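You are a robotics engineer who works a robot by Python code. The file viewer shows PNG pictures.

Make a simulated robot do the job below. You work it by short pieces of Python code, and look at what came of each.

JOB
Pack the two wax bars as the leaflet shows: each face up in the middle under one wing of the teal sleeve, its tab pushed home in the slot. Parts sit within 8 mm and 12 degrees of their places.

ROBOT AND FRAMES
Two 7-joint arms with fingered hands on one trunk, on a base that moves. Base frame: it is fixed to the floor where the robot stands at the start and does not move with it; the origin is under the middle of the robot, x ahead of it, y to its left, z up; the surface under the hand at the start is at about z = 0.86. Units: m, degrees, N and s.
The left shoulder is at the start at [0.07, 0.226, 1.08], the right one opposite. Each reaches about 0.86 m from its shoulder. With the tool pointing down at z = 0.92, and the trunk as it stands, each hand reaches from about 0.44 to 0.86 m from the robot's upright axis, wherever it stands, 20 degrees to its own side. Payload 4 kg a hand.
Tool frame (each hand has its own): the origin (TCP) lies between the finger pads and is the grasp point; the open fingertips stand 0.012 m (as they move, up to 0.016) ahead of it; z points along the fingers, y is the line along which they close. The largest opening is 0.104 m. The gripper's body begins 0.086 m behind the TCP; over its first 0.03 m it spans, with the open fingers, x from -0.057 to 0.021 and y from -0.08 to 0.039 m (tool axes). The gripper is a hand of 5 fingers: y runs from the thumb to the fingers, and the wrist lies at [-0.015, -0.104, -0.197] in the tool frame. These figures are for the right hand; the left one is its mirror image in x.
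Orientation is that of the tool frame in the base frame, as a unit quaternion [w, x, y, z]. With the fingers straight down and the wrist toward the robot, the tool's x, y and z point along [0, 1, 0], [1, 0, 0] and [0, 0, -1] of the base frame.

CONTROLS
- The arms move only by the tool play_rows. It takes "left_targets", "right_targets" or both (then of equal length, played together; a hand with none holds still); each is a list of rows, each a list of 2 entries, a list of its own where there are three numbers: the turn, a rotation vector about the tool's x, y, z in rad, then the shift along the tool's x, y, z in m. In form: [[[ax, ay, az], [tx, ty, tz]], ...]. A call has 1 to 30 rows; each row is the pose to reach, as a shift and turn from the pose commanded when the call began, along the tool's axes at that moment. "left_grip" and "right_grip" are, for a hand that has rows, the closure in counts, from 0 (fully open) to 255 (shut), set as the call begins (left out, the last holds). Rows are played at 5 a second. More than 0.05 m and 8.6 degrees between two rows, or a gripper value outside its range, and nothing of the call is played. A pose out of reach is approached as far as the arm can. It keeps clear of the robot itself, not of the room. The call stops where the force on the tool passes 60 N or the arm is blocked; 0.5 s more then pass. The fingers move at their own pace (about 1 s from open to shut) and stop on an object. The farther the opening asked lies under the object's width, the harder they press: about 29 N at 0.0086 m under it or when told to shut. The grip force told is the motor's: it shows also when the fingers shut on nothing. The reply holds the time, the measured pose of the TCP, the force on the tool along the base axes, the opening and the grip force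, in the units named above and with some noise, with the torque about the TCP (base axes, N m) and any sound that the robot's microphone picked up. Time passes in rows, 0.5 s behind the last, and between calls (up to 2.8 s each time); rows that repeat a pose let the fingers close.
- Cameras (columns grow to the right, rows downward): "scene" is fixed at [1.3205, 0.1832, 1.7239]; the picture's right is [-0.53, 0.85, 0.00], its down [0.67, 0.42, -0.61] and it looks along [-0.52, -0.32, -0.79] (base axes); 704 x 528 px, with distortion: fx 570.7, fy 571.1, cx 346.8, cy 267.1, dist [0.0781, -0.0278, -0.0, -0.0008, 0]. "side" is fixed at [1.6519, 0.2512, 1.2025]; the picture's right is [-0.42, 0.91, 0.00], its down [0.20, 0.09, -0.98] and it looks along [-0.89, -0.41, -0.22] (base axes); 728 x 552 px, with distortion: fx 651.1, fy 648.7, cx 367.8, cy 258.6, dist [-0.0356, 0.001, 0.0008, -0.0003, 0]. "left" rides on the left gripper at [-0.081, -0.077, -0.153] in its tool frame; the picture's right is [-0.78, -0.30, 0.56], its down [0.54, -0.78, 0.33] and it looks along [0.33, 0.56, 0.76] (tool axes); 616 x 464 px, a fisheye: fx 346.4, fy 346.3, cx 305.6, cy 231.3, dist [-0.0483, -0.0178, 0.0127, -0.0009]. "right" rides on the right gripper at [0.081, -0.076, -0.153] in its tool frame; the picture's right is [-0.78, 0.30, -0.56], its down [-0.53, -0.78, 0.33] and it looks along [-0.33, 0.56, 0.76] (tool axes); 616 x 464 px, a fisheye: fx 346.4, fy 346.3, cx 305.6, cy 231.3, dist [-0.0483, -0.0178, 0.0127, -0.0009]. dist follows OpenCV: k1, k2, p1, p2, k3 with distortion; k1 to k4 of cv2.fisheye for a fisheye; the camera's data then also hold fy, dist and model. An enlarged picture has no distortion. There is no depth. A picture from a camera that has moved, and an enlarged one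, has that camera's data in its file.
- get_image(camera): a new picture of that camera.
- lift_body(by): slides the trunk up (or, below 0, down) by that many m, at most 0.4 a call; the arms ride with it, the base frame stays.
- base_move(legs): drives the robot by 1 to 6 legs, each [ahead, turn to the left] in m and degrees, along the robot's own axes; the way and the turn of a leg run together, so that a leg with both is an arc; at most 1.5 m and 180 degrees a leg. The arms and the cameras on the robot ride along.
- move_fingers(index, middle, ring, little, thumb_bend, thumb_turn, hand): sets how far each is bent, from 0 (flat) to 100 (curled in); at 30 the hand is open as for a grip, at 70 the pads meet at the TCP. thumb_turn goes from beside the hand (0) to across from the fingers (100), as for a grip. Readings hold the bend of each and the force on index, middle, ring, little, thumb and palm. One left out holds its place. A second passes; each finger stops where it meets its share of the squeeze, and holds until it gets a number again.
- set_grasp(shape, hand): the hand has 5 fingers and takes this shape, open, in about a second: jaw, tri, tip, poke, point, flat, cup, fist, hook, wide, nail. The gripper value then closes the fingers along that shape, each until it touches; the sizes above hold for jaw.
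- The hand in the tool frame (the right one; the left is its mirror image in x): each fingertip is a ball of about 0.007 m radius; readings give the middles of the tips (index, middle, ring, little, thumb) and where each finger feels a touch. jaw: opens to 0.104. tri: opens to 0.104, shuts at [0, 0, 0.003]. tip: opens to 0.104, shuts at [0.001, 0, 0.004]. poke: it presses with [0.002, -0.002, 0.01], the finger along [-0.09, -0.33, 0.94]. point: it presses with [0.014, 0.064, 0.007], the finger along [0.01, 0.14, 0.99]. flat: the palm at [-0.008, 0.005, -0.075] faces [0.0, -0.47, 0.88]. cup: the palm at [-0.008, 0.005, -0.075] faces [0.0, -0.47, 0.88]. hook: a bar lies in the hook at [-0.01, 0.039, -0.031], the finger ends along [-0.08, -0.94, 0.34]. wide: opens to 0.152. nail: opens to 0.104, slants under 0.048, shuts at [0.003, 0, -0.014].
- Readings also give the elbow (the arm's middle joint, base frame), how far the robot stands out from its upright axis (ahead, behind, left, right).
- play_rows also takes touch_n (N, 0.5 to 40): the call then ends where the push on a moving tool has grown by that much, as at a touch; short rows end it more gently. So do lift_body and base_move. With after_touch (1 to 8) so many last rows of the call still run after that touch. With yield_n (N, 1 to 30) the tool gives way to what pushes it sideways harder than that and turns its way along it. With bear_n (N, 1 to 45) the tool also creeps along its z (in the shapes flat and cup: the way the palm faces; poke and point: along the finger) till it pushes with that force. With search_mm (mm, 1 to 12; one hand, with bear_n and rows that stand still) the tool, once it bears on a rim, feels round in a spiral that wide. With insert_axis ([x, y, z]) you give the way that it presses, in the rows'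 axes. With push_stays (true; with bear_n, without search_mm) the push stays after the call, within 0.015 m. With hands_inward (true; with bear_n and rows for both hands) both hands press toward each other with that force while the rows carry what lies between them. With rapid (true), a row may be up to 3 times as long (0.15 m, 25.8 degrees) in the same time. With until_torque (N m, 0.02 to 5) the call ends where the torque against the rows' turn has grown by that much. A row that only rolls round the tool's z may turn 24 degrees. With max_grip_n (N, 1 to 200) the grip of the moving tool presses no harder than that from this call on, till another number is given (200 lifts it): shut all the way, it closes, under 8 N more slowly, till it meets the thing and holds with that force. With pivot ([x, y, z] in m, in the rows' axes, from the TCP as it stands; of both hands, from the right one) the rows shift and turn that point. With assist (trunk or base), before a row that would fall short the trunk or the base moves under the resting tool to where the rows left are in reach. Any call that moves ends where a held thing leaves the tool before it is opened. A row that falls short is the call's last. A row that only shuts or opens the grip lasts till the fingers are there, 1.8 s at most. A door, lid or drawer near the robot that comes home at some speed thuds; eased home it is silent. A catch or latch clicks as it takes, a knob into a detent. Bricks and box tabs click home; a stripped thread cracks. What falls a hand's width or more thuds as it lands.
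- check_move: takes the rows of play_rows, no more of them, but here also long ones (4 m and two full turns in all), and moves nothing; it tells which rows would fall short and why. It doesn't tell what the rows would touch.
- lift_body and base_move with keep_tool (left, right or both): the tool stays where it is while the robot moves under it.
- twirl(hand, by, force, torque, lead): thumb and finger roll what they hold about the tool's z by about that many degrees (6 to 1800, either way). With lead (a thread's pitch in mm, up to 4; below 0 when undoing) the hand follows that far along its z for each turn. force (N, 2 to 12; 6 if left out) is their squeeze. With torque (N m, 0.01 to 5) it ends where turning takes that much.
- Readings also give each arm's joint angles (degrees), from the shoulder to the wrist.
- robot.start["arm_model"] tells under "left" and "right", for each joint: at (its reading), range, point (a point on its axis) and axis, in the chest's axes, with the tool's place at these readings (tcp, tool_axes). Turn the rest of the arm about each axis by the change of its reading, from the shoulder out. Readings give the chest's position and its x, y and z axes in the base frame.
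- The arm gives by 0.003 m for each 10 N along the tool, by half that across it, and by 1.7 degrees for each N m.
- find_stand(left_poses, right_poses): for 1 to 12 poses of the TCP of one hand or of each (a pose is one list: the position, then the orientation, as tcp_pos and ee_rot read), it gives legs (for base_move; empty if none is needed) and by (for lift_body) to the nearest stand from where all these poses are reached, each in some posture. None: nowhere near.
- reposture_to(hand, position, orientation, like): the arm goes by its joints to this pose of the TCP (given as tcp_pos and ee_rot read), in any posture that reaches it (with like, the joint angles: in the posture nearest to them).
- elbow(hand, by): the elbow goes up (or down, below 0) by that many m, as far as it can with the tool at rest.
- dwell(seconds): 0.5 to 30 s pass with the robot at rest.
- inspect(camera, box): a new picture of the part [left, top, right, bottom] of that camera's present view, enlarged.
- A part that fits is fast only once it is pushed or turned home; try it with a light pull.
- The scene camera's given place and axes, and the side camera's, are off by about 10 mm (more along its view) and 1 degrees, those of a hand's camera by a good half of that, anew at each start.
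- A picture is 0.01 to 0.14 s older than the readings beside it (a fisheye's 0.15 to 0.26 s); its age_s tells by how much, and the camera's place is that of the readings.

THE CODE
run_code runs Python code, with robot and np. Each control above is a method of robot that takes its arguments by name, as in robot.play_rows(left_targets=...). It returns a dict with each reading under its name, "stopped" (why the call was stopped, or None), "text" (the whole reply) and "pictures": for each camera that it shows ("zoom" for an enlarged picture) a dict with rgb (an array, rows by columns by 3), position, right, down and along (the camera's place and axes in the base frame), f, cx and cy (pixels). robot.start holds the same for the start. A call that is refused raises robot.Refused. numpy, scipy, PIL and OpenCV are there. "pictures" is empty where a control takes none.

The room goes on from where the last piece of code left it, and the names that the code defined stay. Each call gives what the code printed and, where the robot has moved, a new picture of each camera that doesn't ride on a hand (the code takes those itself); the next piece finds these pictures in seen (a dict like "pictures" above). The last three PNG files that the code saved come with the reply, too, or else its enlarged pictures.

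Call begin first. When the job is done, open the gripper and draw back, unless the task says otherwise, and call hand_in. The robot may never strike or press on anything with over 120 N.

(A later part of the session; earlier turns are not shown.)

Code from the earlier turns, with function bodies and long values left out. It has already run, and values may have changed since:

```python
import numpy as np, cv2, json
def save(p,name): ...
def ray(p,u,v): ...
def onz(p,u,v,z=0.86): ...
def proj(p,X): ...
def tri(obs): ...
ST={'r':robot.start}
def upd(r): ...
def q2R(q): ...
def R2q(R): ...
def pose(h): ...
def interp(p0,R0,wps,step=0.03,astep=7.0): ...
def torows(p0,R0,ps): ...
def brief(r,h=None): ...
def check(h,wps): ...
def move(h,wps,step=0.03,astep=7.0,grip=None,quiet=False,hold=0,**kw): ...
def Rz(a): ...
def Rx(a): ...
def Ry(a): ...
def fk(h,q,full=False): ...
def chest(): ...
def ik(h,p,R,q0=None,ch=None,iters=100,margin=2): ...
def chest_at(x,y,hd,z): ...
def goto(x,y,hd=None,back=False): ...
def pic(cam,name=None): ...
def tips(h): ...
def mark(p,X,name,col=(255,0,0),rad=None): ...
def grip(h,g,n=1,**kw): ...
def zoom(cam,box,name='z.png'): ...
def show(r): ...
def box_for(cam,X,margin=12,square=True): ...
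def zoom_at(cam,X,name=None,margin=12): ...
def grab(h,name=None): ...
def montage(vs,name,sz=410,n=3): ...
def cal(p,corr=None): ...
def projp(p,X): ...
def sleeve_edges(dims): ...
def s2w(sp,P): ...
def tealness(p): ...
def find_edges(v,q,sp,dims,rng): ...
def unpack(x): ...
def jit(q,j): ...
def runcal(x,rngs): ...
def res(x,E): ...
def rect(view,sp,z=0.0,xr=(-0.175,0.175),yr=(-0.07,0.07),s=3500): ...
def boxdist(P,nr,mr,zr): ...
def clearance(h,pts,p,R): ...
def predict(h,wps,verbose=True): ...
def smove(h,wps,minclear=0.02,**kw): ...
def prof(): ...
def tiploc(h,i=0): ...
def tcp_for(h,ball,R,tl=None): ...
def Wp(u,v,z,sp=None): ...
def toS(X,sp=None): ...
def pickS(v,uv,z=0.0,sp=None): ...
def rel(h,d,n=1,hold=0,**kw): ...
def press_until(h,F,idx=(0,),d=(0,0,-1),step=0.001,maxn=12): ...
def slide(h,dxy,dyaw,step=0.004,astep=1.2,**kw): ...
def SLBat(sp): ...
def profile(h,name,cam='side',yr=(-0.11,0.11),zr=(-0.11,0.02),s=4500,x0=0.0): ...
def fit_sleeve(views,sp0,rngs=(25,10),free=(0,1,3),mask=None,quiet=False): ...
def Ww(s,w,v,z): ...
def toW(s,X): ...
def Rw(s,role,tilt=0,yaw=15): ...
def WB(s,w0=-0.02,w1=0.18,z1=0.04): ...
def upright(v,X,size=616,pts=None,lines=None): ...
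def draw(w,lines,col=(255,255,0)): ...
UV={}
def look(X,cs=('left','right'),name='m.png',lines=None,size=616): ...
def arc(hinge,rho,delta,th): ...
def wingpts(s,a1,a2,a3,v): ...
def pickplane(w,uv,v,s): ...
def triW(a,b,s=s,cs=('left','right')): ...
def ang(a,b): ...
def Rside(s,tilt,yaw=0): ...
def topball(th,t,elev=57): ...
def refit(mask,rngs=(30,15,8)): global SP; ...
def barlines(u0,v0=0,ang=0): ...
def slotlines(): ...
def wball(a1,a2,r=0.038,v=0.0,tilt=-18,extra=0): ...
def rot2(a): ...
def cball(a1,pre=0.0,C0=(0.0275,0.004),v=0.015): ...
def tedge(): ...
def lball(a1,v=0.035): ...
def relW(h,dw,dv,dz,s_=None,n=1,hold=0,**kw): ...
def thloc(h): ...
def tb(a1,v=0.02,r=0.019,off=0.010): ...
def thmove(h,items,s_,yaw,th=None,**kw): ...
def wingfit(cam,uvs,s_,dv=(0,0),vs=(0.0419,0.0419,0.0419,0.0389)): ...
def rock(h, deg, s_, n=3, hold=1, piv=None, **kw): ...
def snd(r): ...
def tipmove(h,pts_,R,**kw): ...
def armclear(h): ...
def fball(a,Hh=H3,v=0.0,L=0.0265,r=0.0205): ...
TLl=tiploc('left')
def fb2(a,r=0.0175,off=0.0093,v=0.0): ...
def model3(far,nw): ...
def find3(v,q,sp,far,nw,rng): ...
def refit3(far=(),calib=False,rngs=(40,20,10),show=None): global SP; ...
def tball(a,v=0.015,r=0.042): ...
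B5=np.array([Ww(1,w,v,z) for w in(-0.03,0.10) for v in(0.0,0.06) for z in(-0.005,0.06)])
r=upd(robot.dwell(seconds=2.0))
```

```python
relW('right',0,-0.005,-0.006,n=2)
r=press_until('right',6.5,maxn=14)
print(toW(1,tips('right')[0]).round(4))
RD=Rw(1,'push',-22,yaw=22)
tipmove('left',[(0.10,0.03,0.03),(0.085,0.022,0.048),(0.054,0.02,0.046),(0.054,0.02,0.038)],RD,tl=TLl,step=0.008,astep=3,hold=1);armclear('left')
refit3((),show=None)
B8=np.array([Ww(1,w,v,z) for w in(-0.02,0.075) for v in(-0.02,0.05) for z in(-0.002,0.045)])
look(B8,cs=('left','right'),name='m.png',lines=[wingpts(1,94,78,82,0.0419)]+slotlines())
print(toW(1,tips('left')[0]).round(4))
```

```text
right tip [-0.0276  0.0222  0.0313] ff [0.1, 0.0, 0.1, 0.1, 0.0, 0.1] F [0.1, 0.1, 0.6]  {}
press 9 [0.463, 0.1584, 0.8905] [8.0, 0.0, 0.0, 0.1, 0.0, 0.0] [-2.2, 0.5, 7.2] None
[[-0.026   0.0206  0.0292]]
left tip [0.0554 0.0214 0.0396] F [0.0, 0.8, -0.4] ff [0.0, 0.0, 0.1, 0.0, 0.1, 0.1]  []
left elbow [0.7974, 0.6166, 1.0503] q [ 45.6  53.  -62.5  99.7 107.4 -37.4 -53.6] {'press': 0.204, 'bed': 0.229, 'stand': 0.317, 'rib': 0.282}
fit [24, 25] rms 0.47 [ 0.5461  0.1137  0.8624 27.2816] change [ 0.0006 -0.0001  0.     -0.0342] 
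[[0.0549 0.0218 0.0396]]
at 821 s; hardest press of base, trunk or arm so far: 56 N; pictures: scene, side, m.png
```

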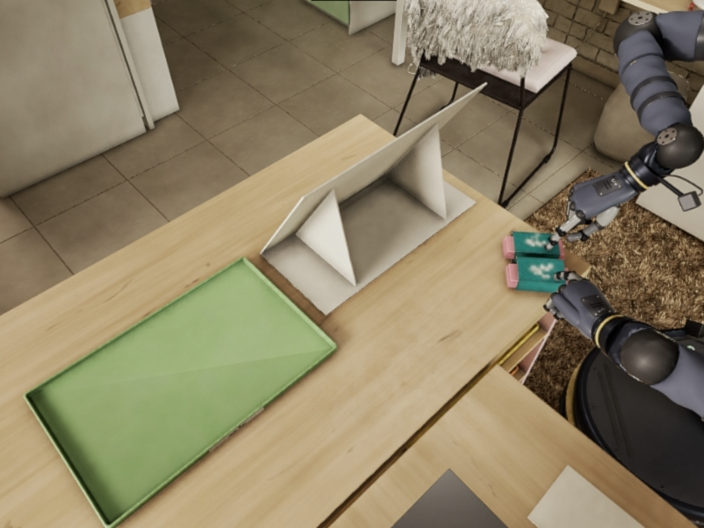

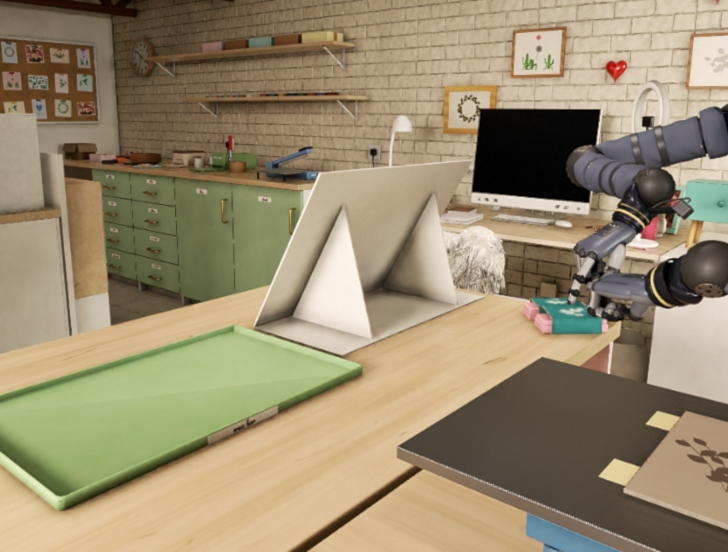

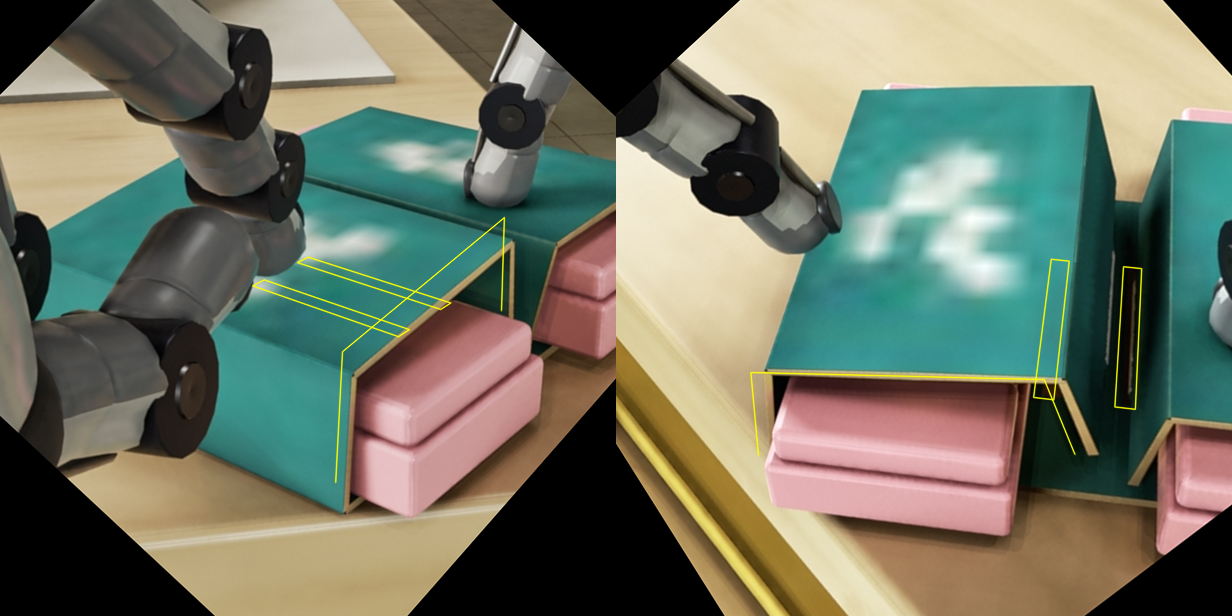

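```python
B9=np.array([Ww(1,w,v,z) for w in(-0.015,0.07) for v in(-0.055,-0.03) for z in(-0.002,0.035)])
look(B9,cs=('scene','side'),name='m.png',lines=[wingpts(1,94,78,82,-0.0419),wingpts(-1,81,99,82,-0.0419)]+barlines(0.035))
B10=np.array([Ww(1,w,v,z) for w in(0.045,0.07) for v in(0.035,0.056) for z in(-0.005,0.03)])
UVs=dict(UV)
look(B10,cs=('left','right'),name='m2.png')
```

```text
at 821 s; hardest press of base, trunk or arm so far: 56 N; pictures: m.png, m2.png
```

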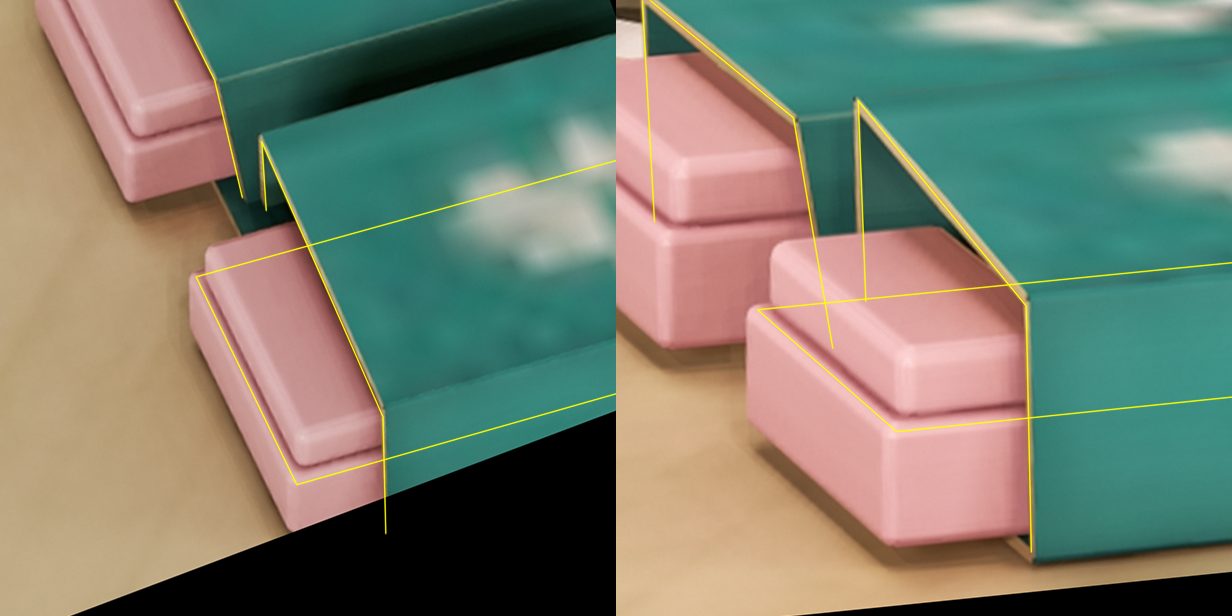

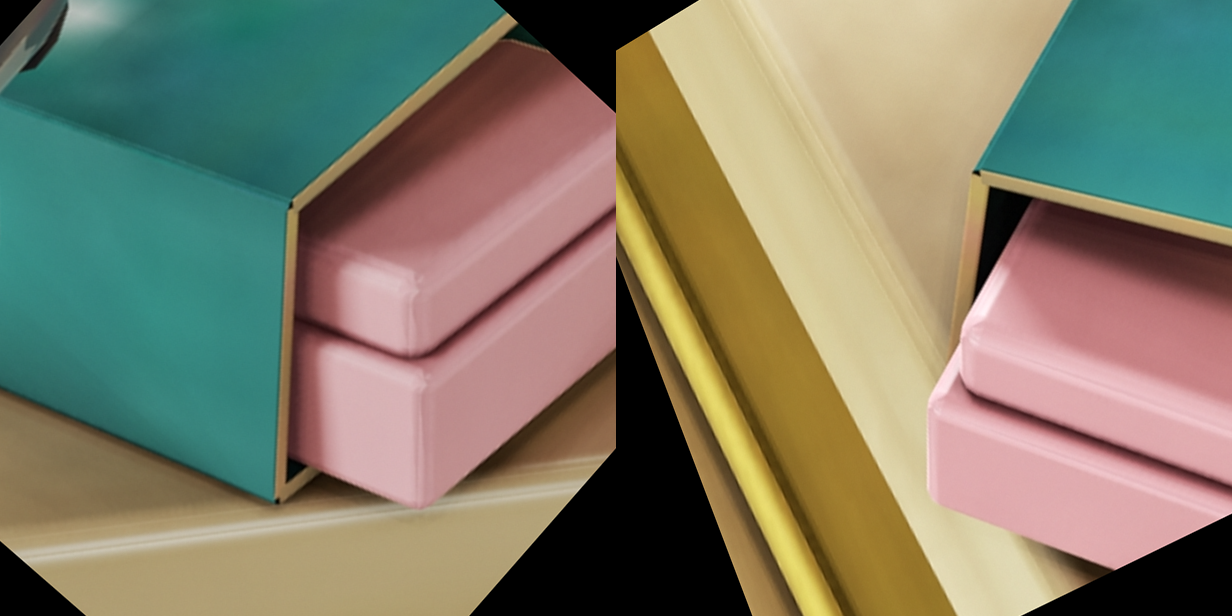

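```python
relW('left',-0.002,-0.002,-0.003,n=2)
r=press_until('left',3.5,maxn=12)
print(toW(1,tips('left')[0]).round(4),snd(r))
B2=np.array([Ww(1,w,v,z) for w in(-0.02,0.03) for v in(-0.045,0.045) for z in(-0.002,0.03)])
look(B2,cs=('right','left'),name='m2.png')
for i in range(4):
    r=relW('left',0.0015,0,-0.0002,n=2,hold=2)
    if snd(r): break
look(B2,cs=('right','left'),name='m.png')
print(ST['r']['right_finger forces'],ST['r']['right_contact_force'])
```

```text
left tip [0.0524 0.0196 0.0382] ff [0.0, 0.0, 0.1, 0.0, 0.0, 0.0] F [-0.1, -0.3, 0.2]  {}
press 9 [0.631, 0.1908, 0.8672] [4.1, 0.1, 0.0, 0.0, 0.0, 0.1] [1.0, 0.4, 4.1] None
[[0.0514 0.0207 0.0293]] []
left tip [0.053  0.0203 0.0304] ff [3.0, 0.0, 0.1, 0.0, 0.0, 0.1] F [-1.7, -0.3, 3.0]  {}
left tip [0.0557 0.0192 0.0299] ff [3.7, 0.0, 0.0, 0.0, 0.0, 0.1] F [-1.3, -0.2, 3.6]  {}
left tip [0.0572 0.02   0.0308] ff [4.3, 0.1, 0.0, 0.1, 0.0, 0.1] F [-1.0, 1.0, 4.1]  {}
left tip [0.0578 0.0188 0.0296] ff [4.1, 0.0, 0.0, 0.1, 0.0, 0.0] F [-1.3, -0.3, 4.5]  {}
[7.3, 0.0, 0.1, 0.0, 0.1, 0.1] [0.6, -0.4, 7.0]
at 831 s; hardest press of base, trunk or arm so far: 56 N; pictures: scene, side, m2.png, m.png
```

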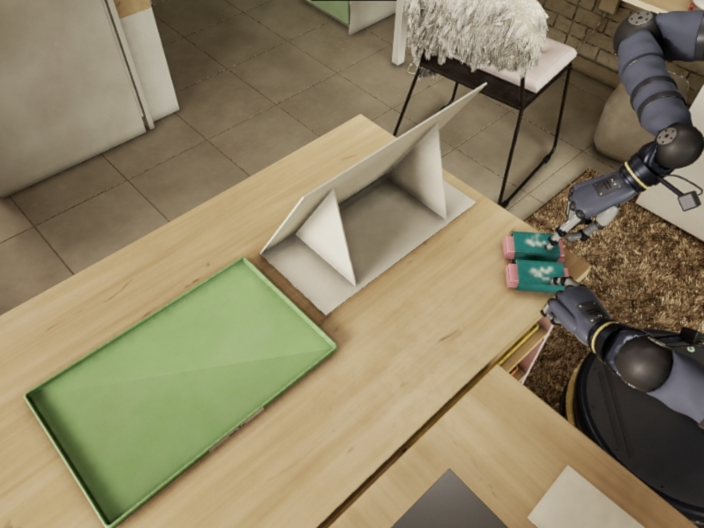

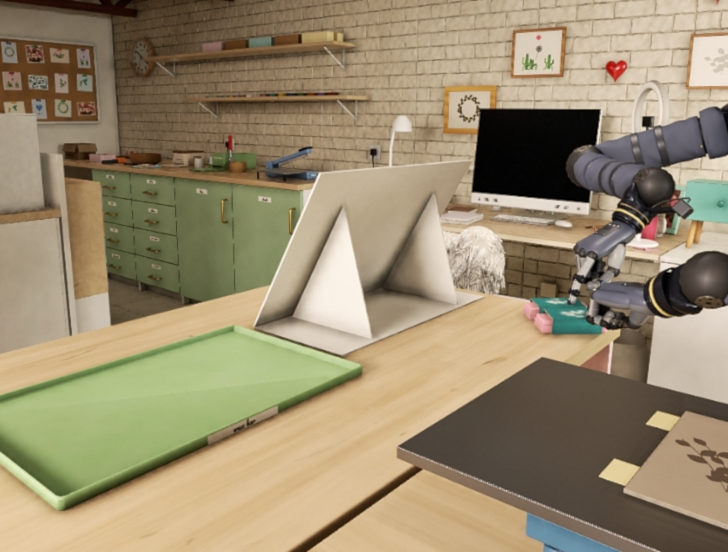

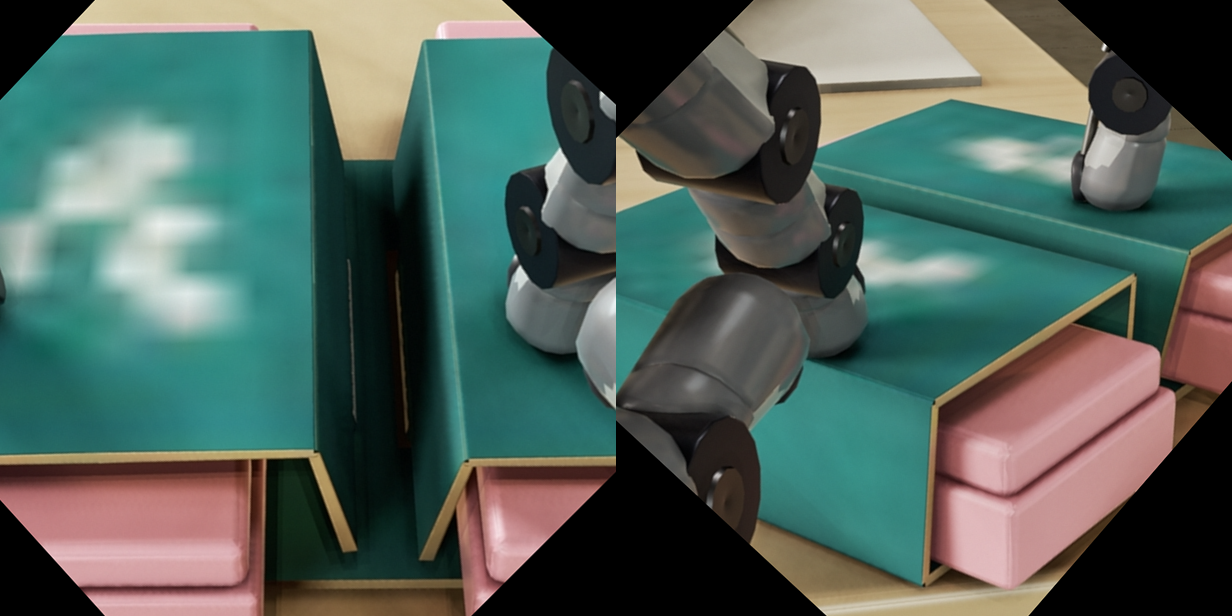

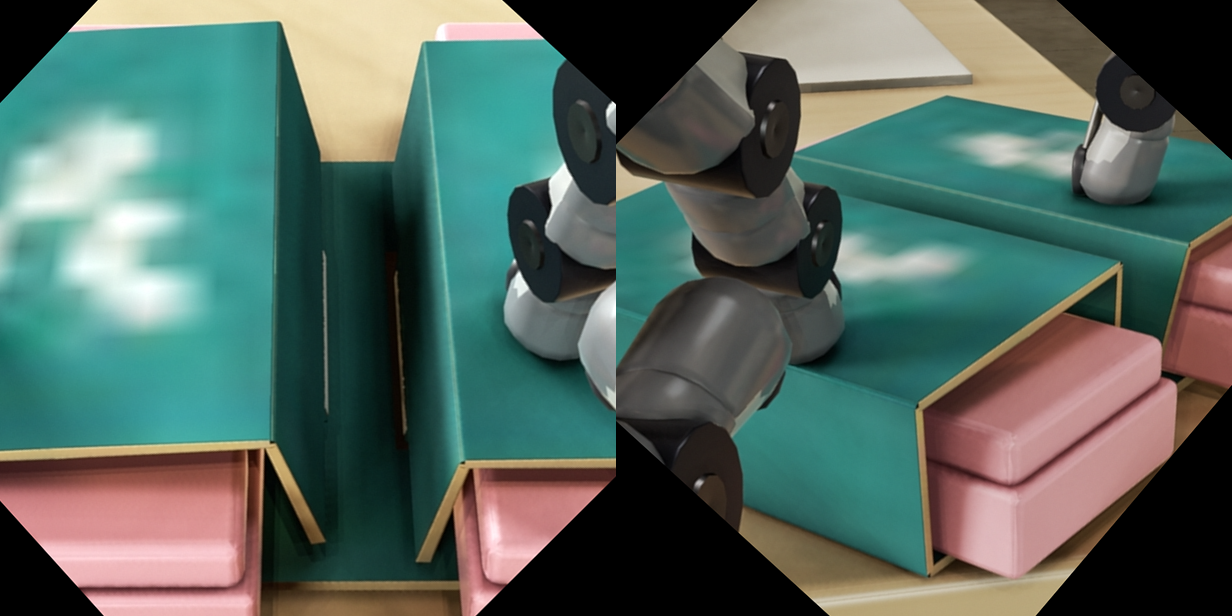

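```python
for i in range(2):
    r=relW('left',0.0010,0,-0.0003,n=2,hold=2)
look(B2,cs=('right','left'),name='m2.png')
relW('left',-0.001,0,0.004,n=4,hold=1)
relW('left',0,0,0.012,n=4,hold=3)
refit3((),show=None)
B9=np.array([Ww(1,w,v,z) for w in(-0.015,0.07) for v in(-0.055,-0.03) for z in(-0.002,0.045)])
look(B9,cs=('scene','side'),name='m3.png',lines=[wingpts(1,80,80,82,-0.0419),wingpts(-1,81,99,82,-0.0419)])
look(B2,cs=('right','left'),name='m.png')
```

```text
left tip [0.0588 0.0189 0.0304] ff [4.1, 0.0, 0.0, 0.1, 0.0, 0.0] F [-0.5, 0.2, 4.1]  {}
left tip [0.0593 0.0189 0.0305] ff [4.2, 0.0, 0.1, 0.0, 0.0, 0.0] F [-0.9, 0.0, 4.7]  {}
left tip [0.0599 0.0196 0.03  ] ff [2.6, 0.0, 0.0, 0.0, 0.0, 0.0] F [0.2, -0.1, 2.5]  {}
left tip [0.0602 0.0183 0.0414] ff [0.0, 0.1, 0.0, 0.0, 0.0, 0.0] F [0.0, 0.2, 0.5]  {}
fit [24, 20] rms 0.56 [ 0.5463  0.1139  0.8624 26.9967] change [ 0.0001  0.0002  0.     -0.2849]
at 836 s; hardest press of base, trunk or arm so far: 56 N; pictures: scene, side, m2.png, m3.png, m.png
```

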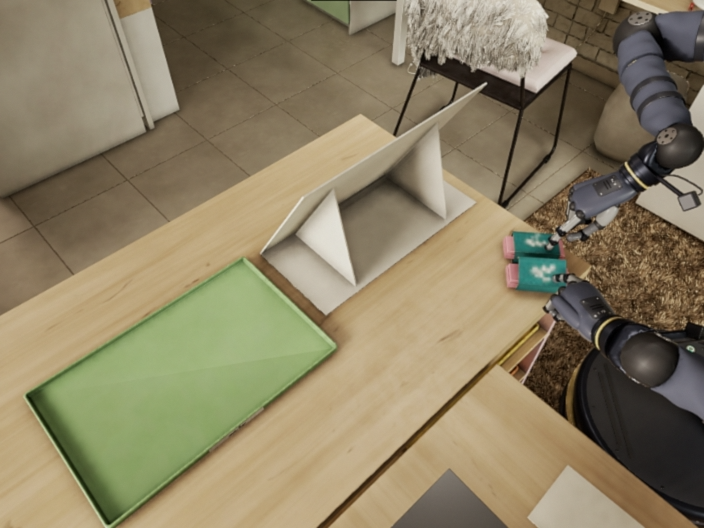

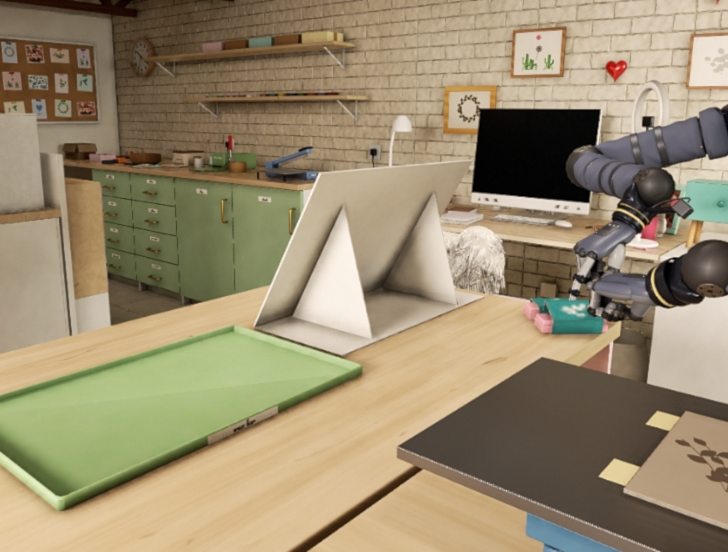

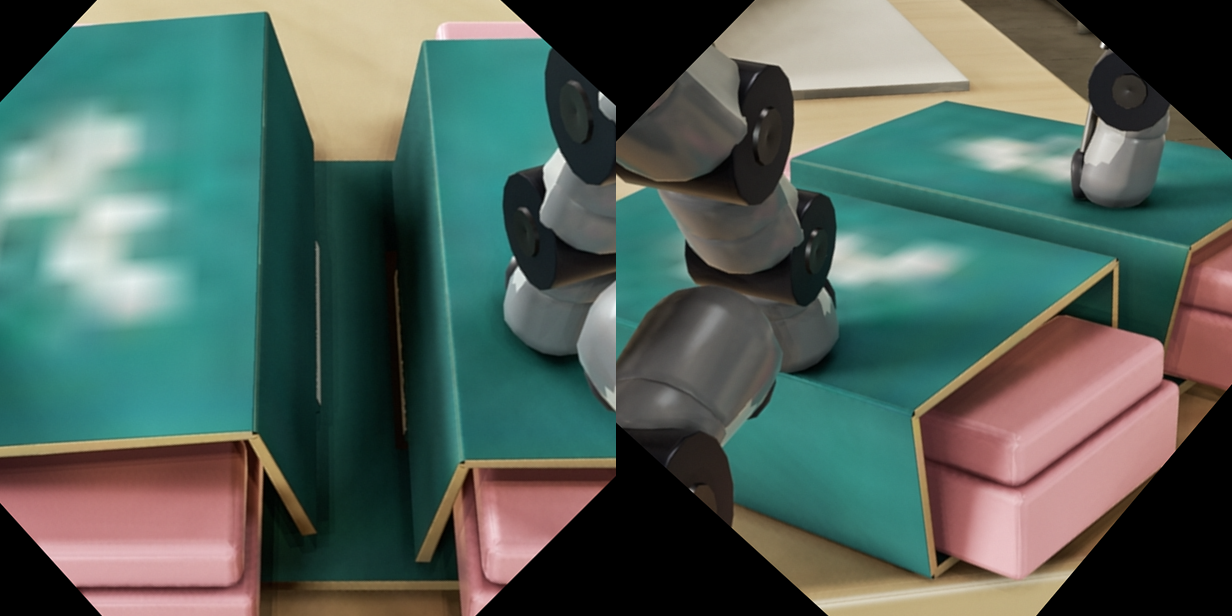

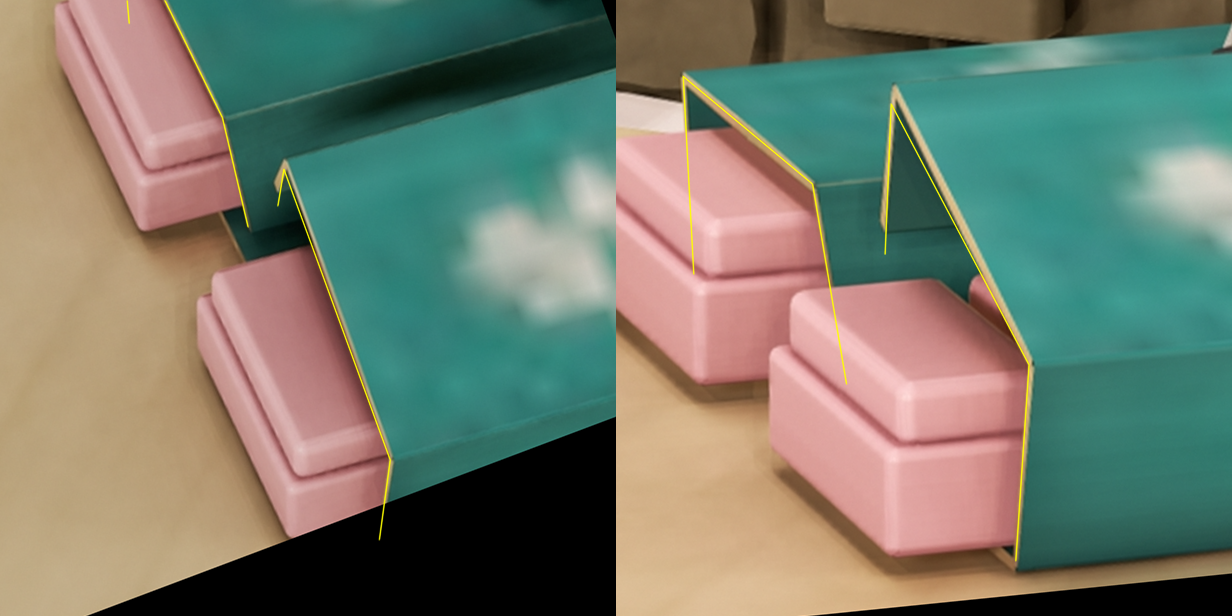

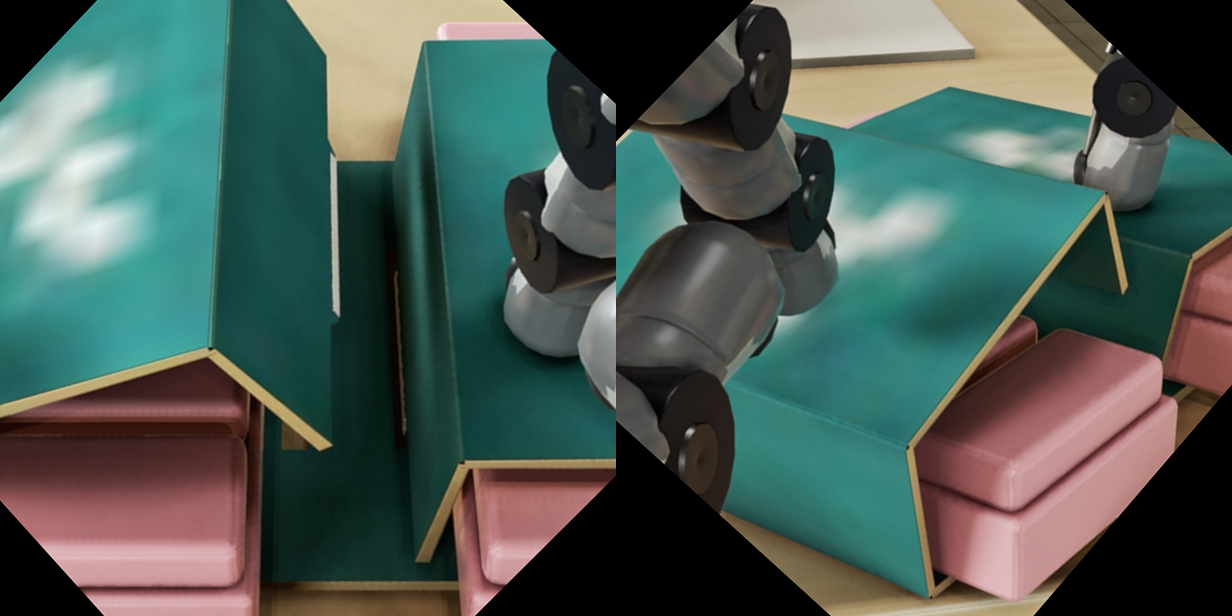

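```python
def pball(t,a1=80,r=0.041,v=0.006,off=0.0080):
    Hh=np.array([0.060,0])+0.0245*np.array([np.cos(np.radians(a1)),np.sin(np.radians(a1))])
    b=Hh+rot2(t)@np.array([r,-off]);return (b[0],v,b[1])
RD2=Rw(1,'push',-14,yaw=22)
tipmove('left',[(0.058,0.015,0.058),pball(150)],RD2,tl=TLl,step=0.008,astep=3,hold=1);armclear('left')
tipmove('left',[pball(t) for t in(156,162,167,171,174)],RD2,tl=TLl,step=0.002,hold=2)
B2=np.array([Ww(1,w,v,z) for w in(-0.02,0.03) for v in(-0.045,0.045) for z in(-0.002,0.03)])
look(B2,cs=('right','left'),name='m.png')
```

```text
left tip [0.0342 0.0054 0.0532] F [-0.6, -0.2, 0.0] ff [0.1, 0.0, 0.1, 0.0, 0.0, 0.0]  []
left elbow [0.8007, 0.5735, 1.0722] q [ 57.5  48.6 -69.3  99.7  95.1 -44.2 -35. ] {'press': 0.201, 'bed': 0.253, 'stand': 0.282, 'rib': 0.25}
left tip [0.0235 0.0067 0.0367] F [0.5, 0.0, -0.6] ff [0.3, 0.0, 0.0, 0.0, 0.0, 0.0]  []
at 841 s; hardest press of base, trunk or arm so far: 56 N; pictures: scene, side, m.png
```

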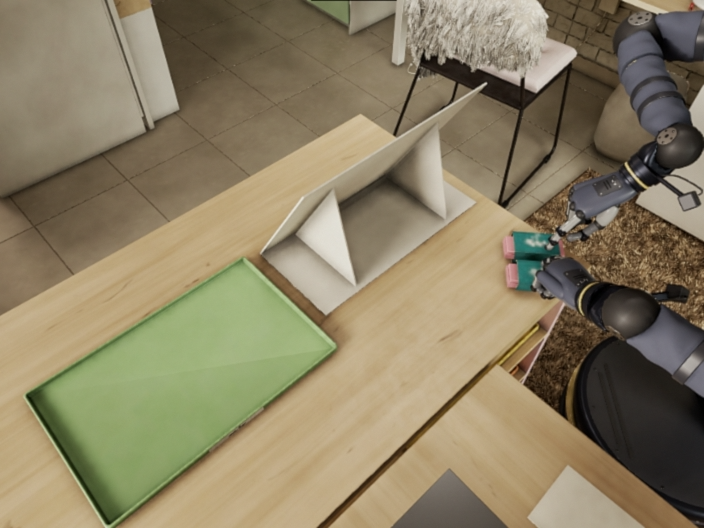

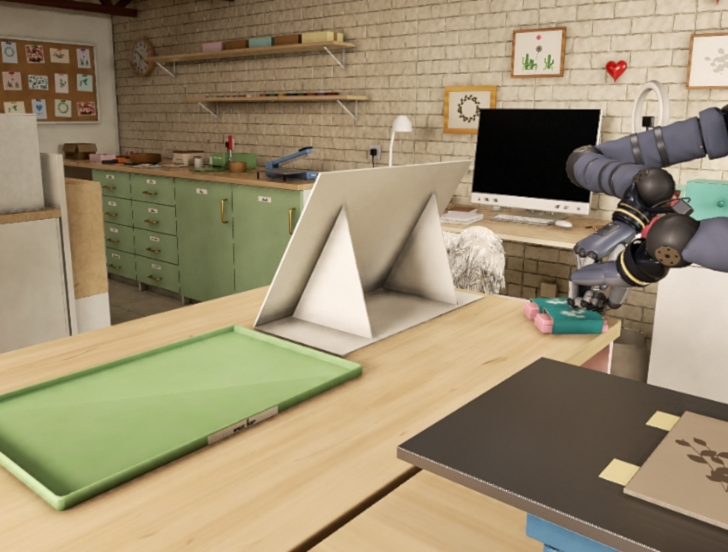

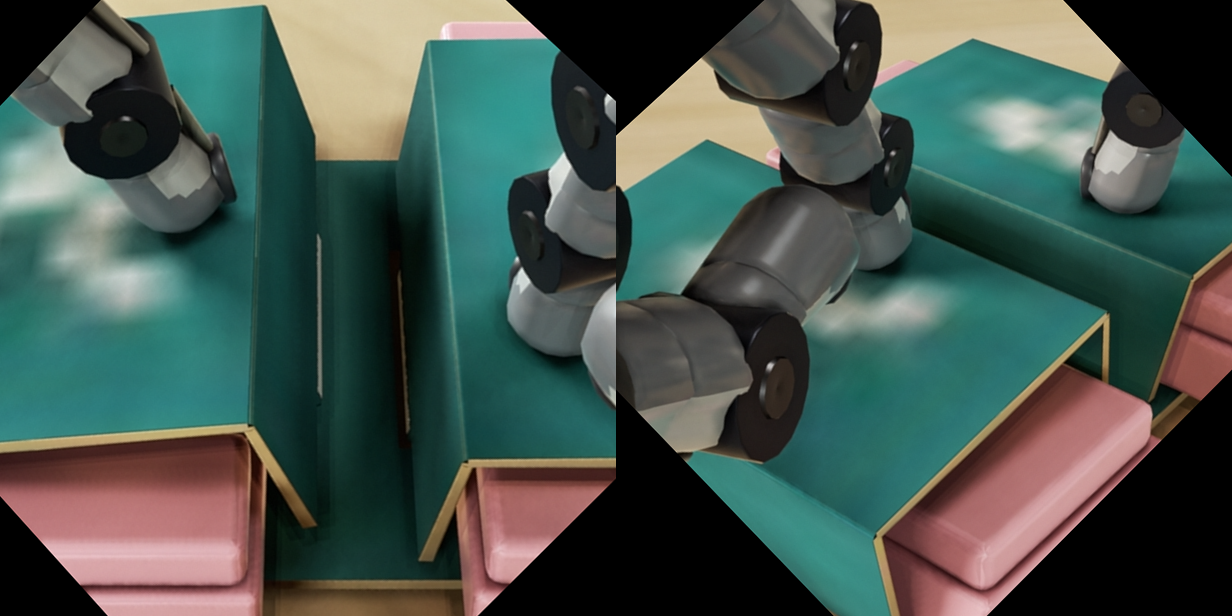

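```python
for i in range(3):
    r=relW('left',0.0002,0,-0.0012,n=1,hold=2)
    if snd(r) or r['left_finger forces'][0]>0.9: break
B2z=np.array([Ww(1,w,v,z) for w in(-0.012,0.02) for v in(-0.022,0.042) for z in(-0.002,0.008)])
look(B2z,cs=('right','left'),name='m.png')
```

```text
left tip [0.0226 0.0062 0.0364] ff [0.3, 0.1, 0.0, 0.1, 0.0, 0.0] F [0.8, -0.8, 0.0]  {}
left tip [0.0228 0.0041 0.0338] ff [0.4, 0.0, 0.0, 0.0, 0.1, 0.0] F [0.7, 0.1, 1.4]  {}
left tip [0.0239 0.006  0.0326] ff [0.5, 0.0, 0.1, 0.0, 0.0, 0.0] F [-0.1, -0.9, 0.9]  {}
at 844 s; hardest press of base, trunk or arm so far: 56 N; pictures: scene, side, m.png
```

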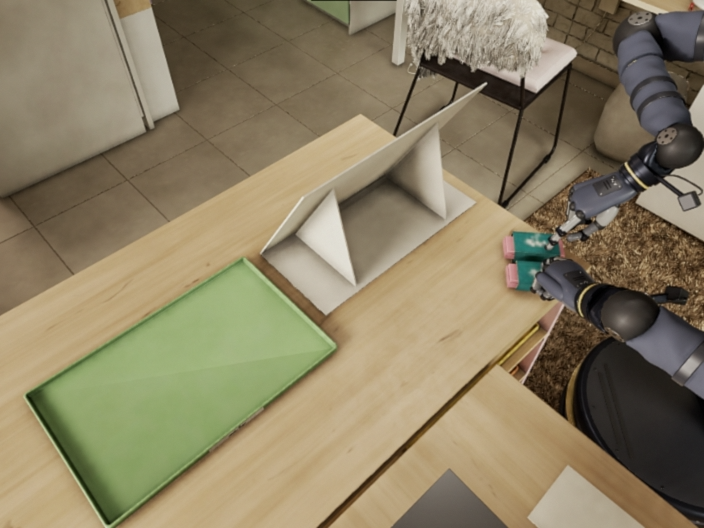

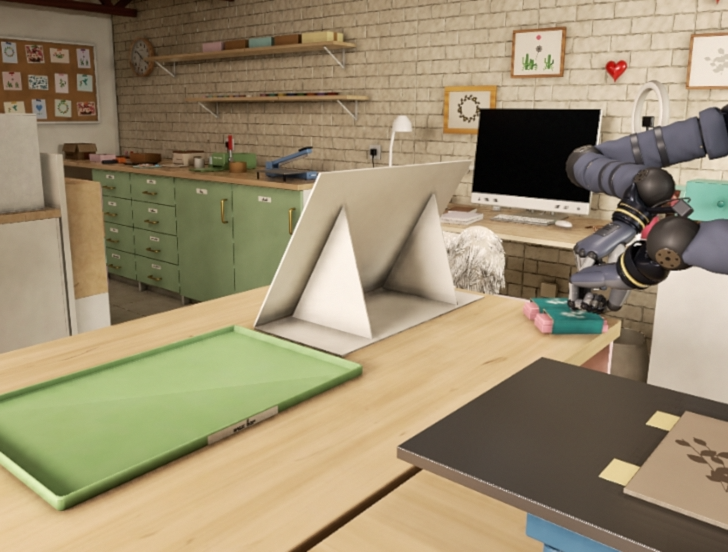

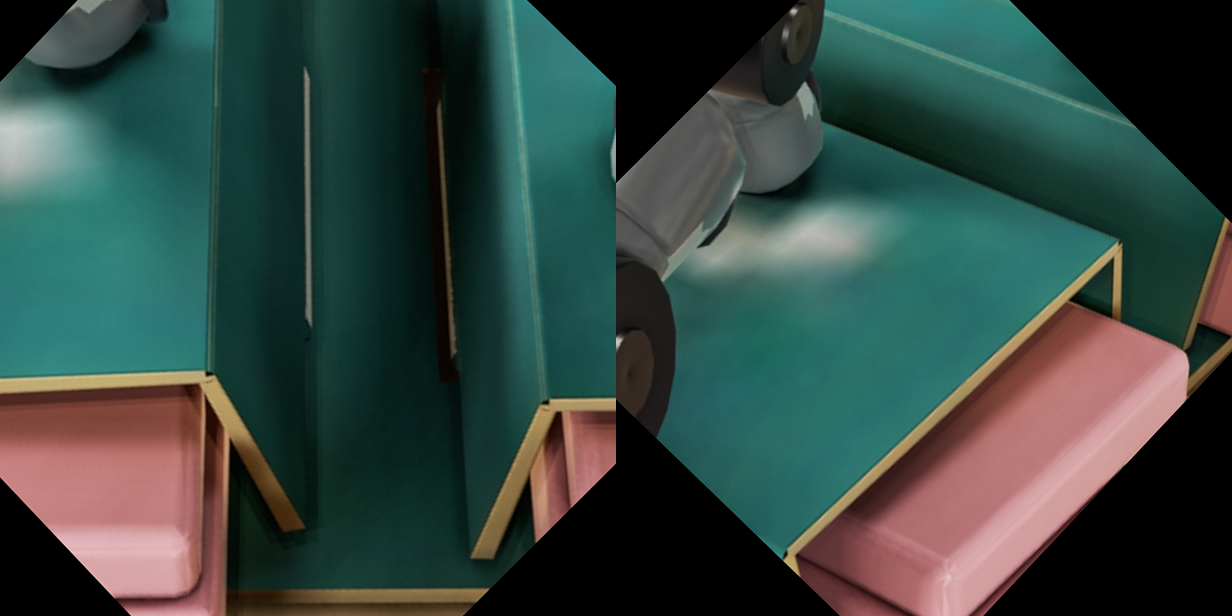

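```python
for i in range(6):
    r=relW('left',0.0004,0,-0.0007,n=1,hold=2)
    if snd(r) or r['left_finger forces'][0]>1.0: break
look(B2z,cs=('right','left'),name='m.png')
```

```text
left tip [0.0233 0.0031 0.0321] ff [0.7, 0.1, 0.0, 0.0, 0.1, 0.1] F [-0.8, -0.4, 0.1]  {}
left tip [0.0242 0.0058 0.0319] ff [0.4, 0.0, 0.1, 0.0, 0.1, 0.0] F [-0.3, 0.1, 0.7]  {}
left tip [0.0241 0.0055 0.0314] ff [1.4, 0.0, 0.0, 0.1, 0.1, 0.0] F [1.2, 0.4, 1.3]  {}
at 847 s; hardest press of base, trunk or arm so far: 56 N; pictures: scene, side, m.png
```

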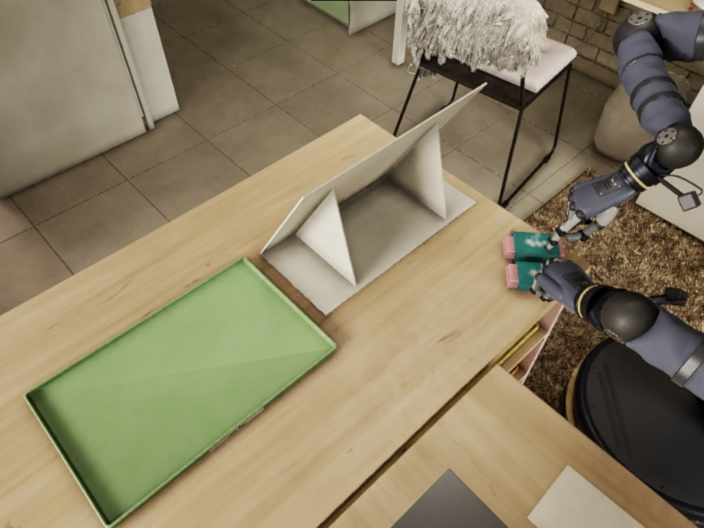

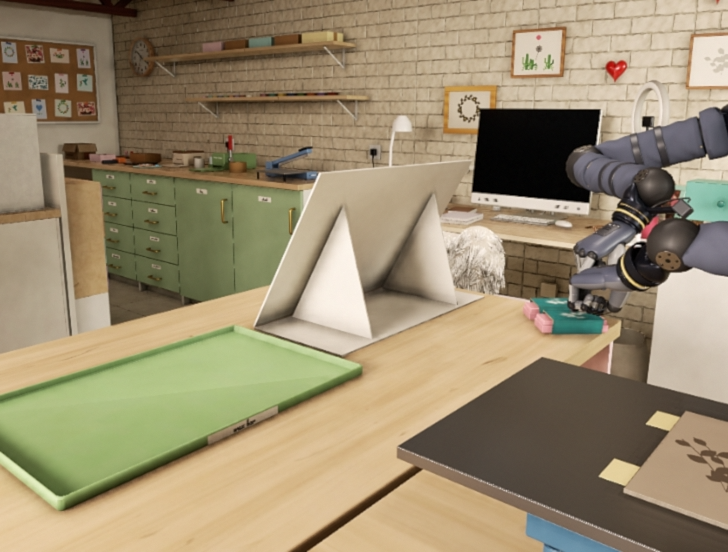

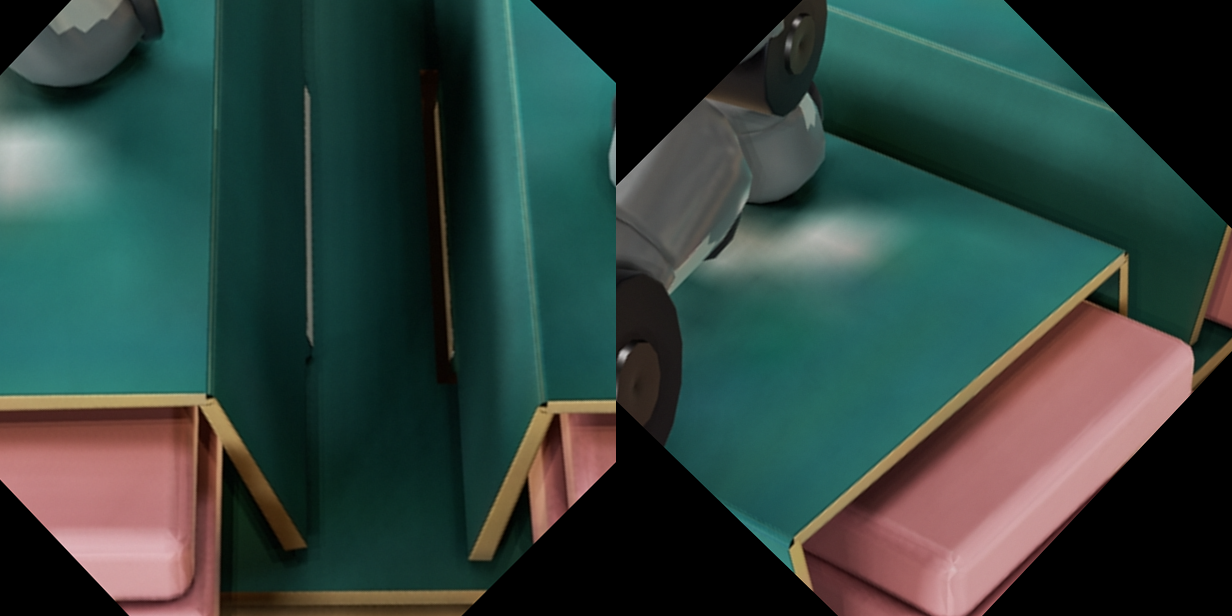

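```python
tipmove('left',[pball(t) for t in(174,166,158,150)],RD2,tl=TLl,step=0.004)
tipmove('left',[(0.054,0.015,0.052),(0.054,0.018,0.040)],RD,tl=TLl,step=0.006,astep=3,hold=1)
r=press_until('left',2.6,maxn=14)
print(toW(1,tips('left')[0]).round(4),snd(r))
look(B2z,cs=('right','left'),name='m.png')
```

```text
left tip [0.0321 0.0071 0.0529] F [0.0, 1.1, 0.1] ff [0.0, 0.1, 0.1, 0.1, 0.0, 0.0]  []
left tip [0.0534 0.0186 0.0412] F [0.1, 0.1, 0.2] ff [0.1, 0.0, 0.0, 0.0, 0.0, 0.1]  []
press 13 [0.6347, 0.1889, 0.8696] [3.3, 0.0, 0.0, 0.1, 0.1, 0.1] [-0.6, -0.2, 3.9] None
[[0.0536 0.0167 0.031 ]] []
at 858 s; hardest press of base, trunk or arm so far: 56 N; pictures: scene, side, m.png
```

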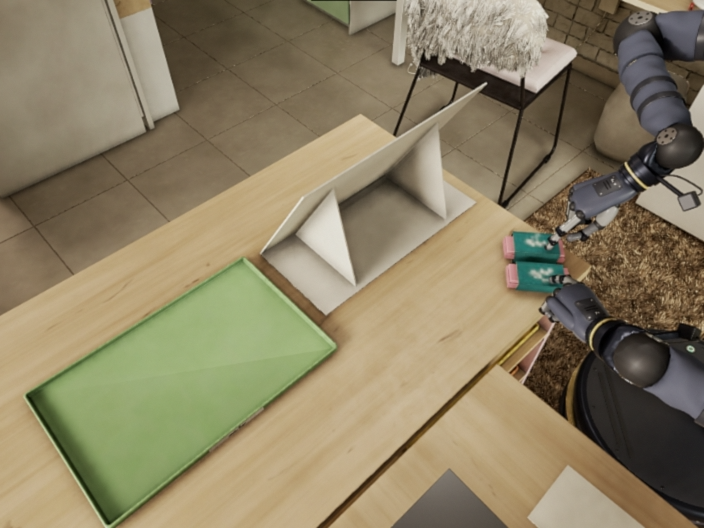

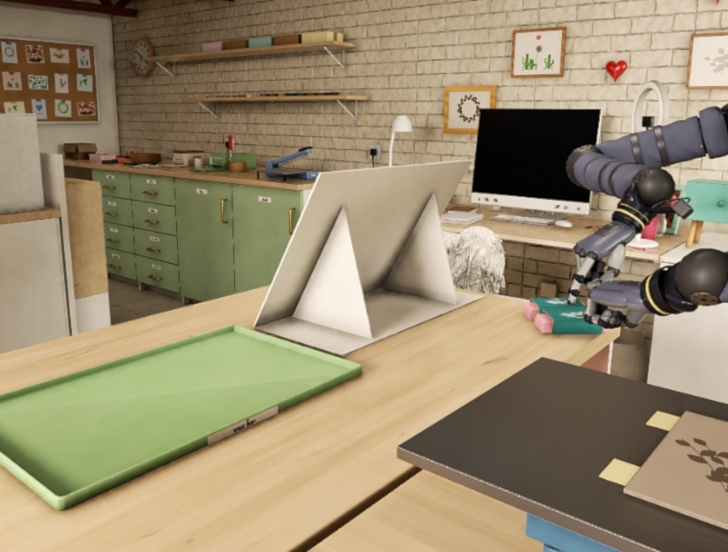

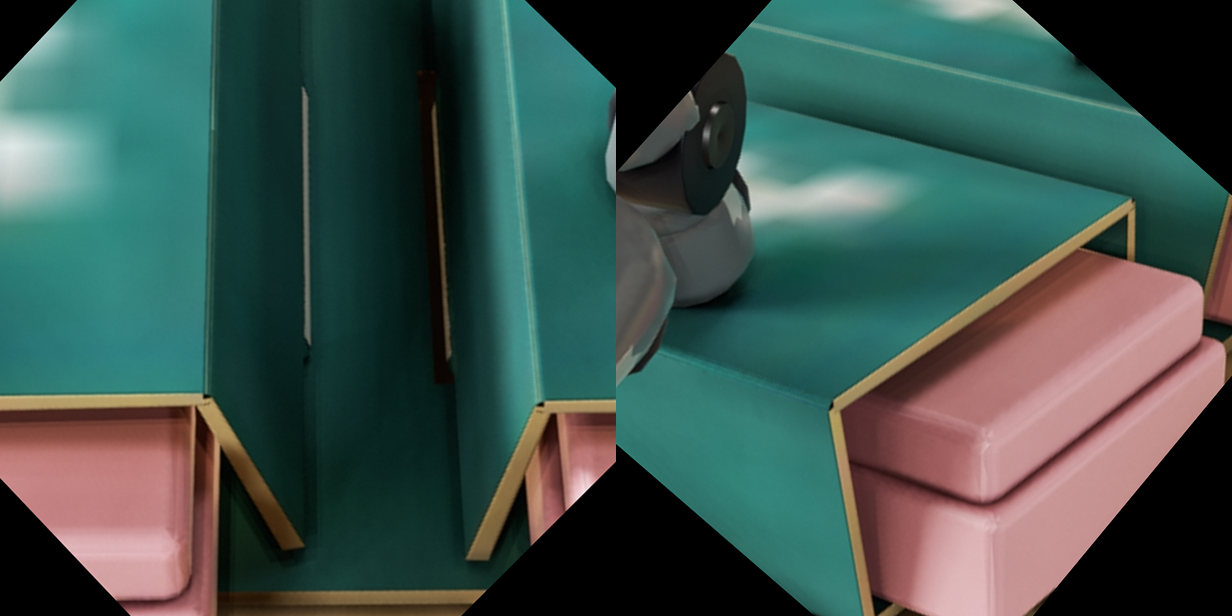

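```python
for i in range(3):
    r=relW('left',0.0009,0,0.0,n=1,hold=3)
    if snd(r): break
look(B2z,cs=('right','left'),name='m.png')
```

```text
left tip [0.054  0.0178 0.0288] ff [3.2, 0.0, 0.0, 0.0, 0.0, 0.0] F [-0.6, -0.3, 3.1]  {}
left tip [0.055  0.0188 0.0299] ff [2.6, 0.0, 0.0, 0.1, 0.0, 0.0] F [-0.7, -1.0, 1.9]  {}
left tip [0.0559 0.0191 0.0299] ff [3.5, 0.1, 0.0, 0.1, 0.1, 0.0] F [-1.7, -1.6, 4.6]  {}
at 862 s; hardest press of base, trunk or arm so far: 56 N; pictures: scene, side, m.png
```

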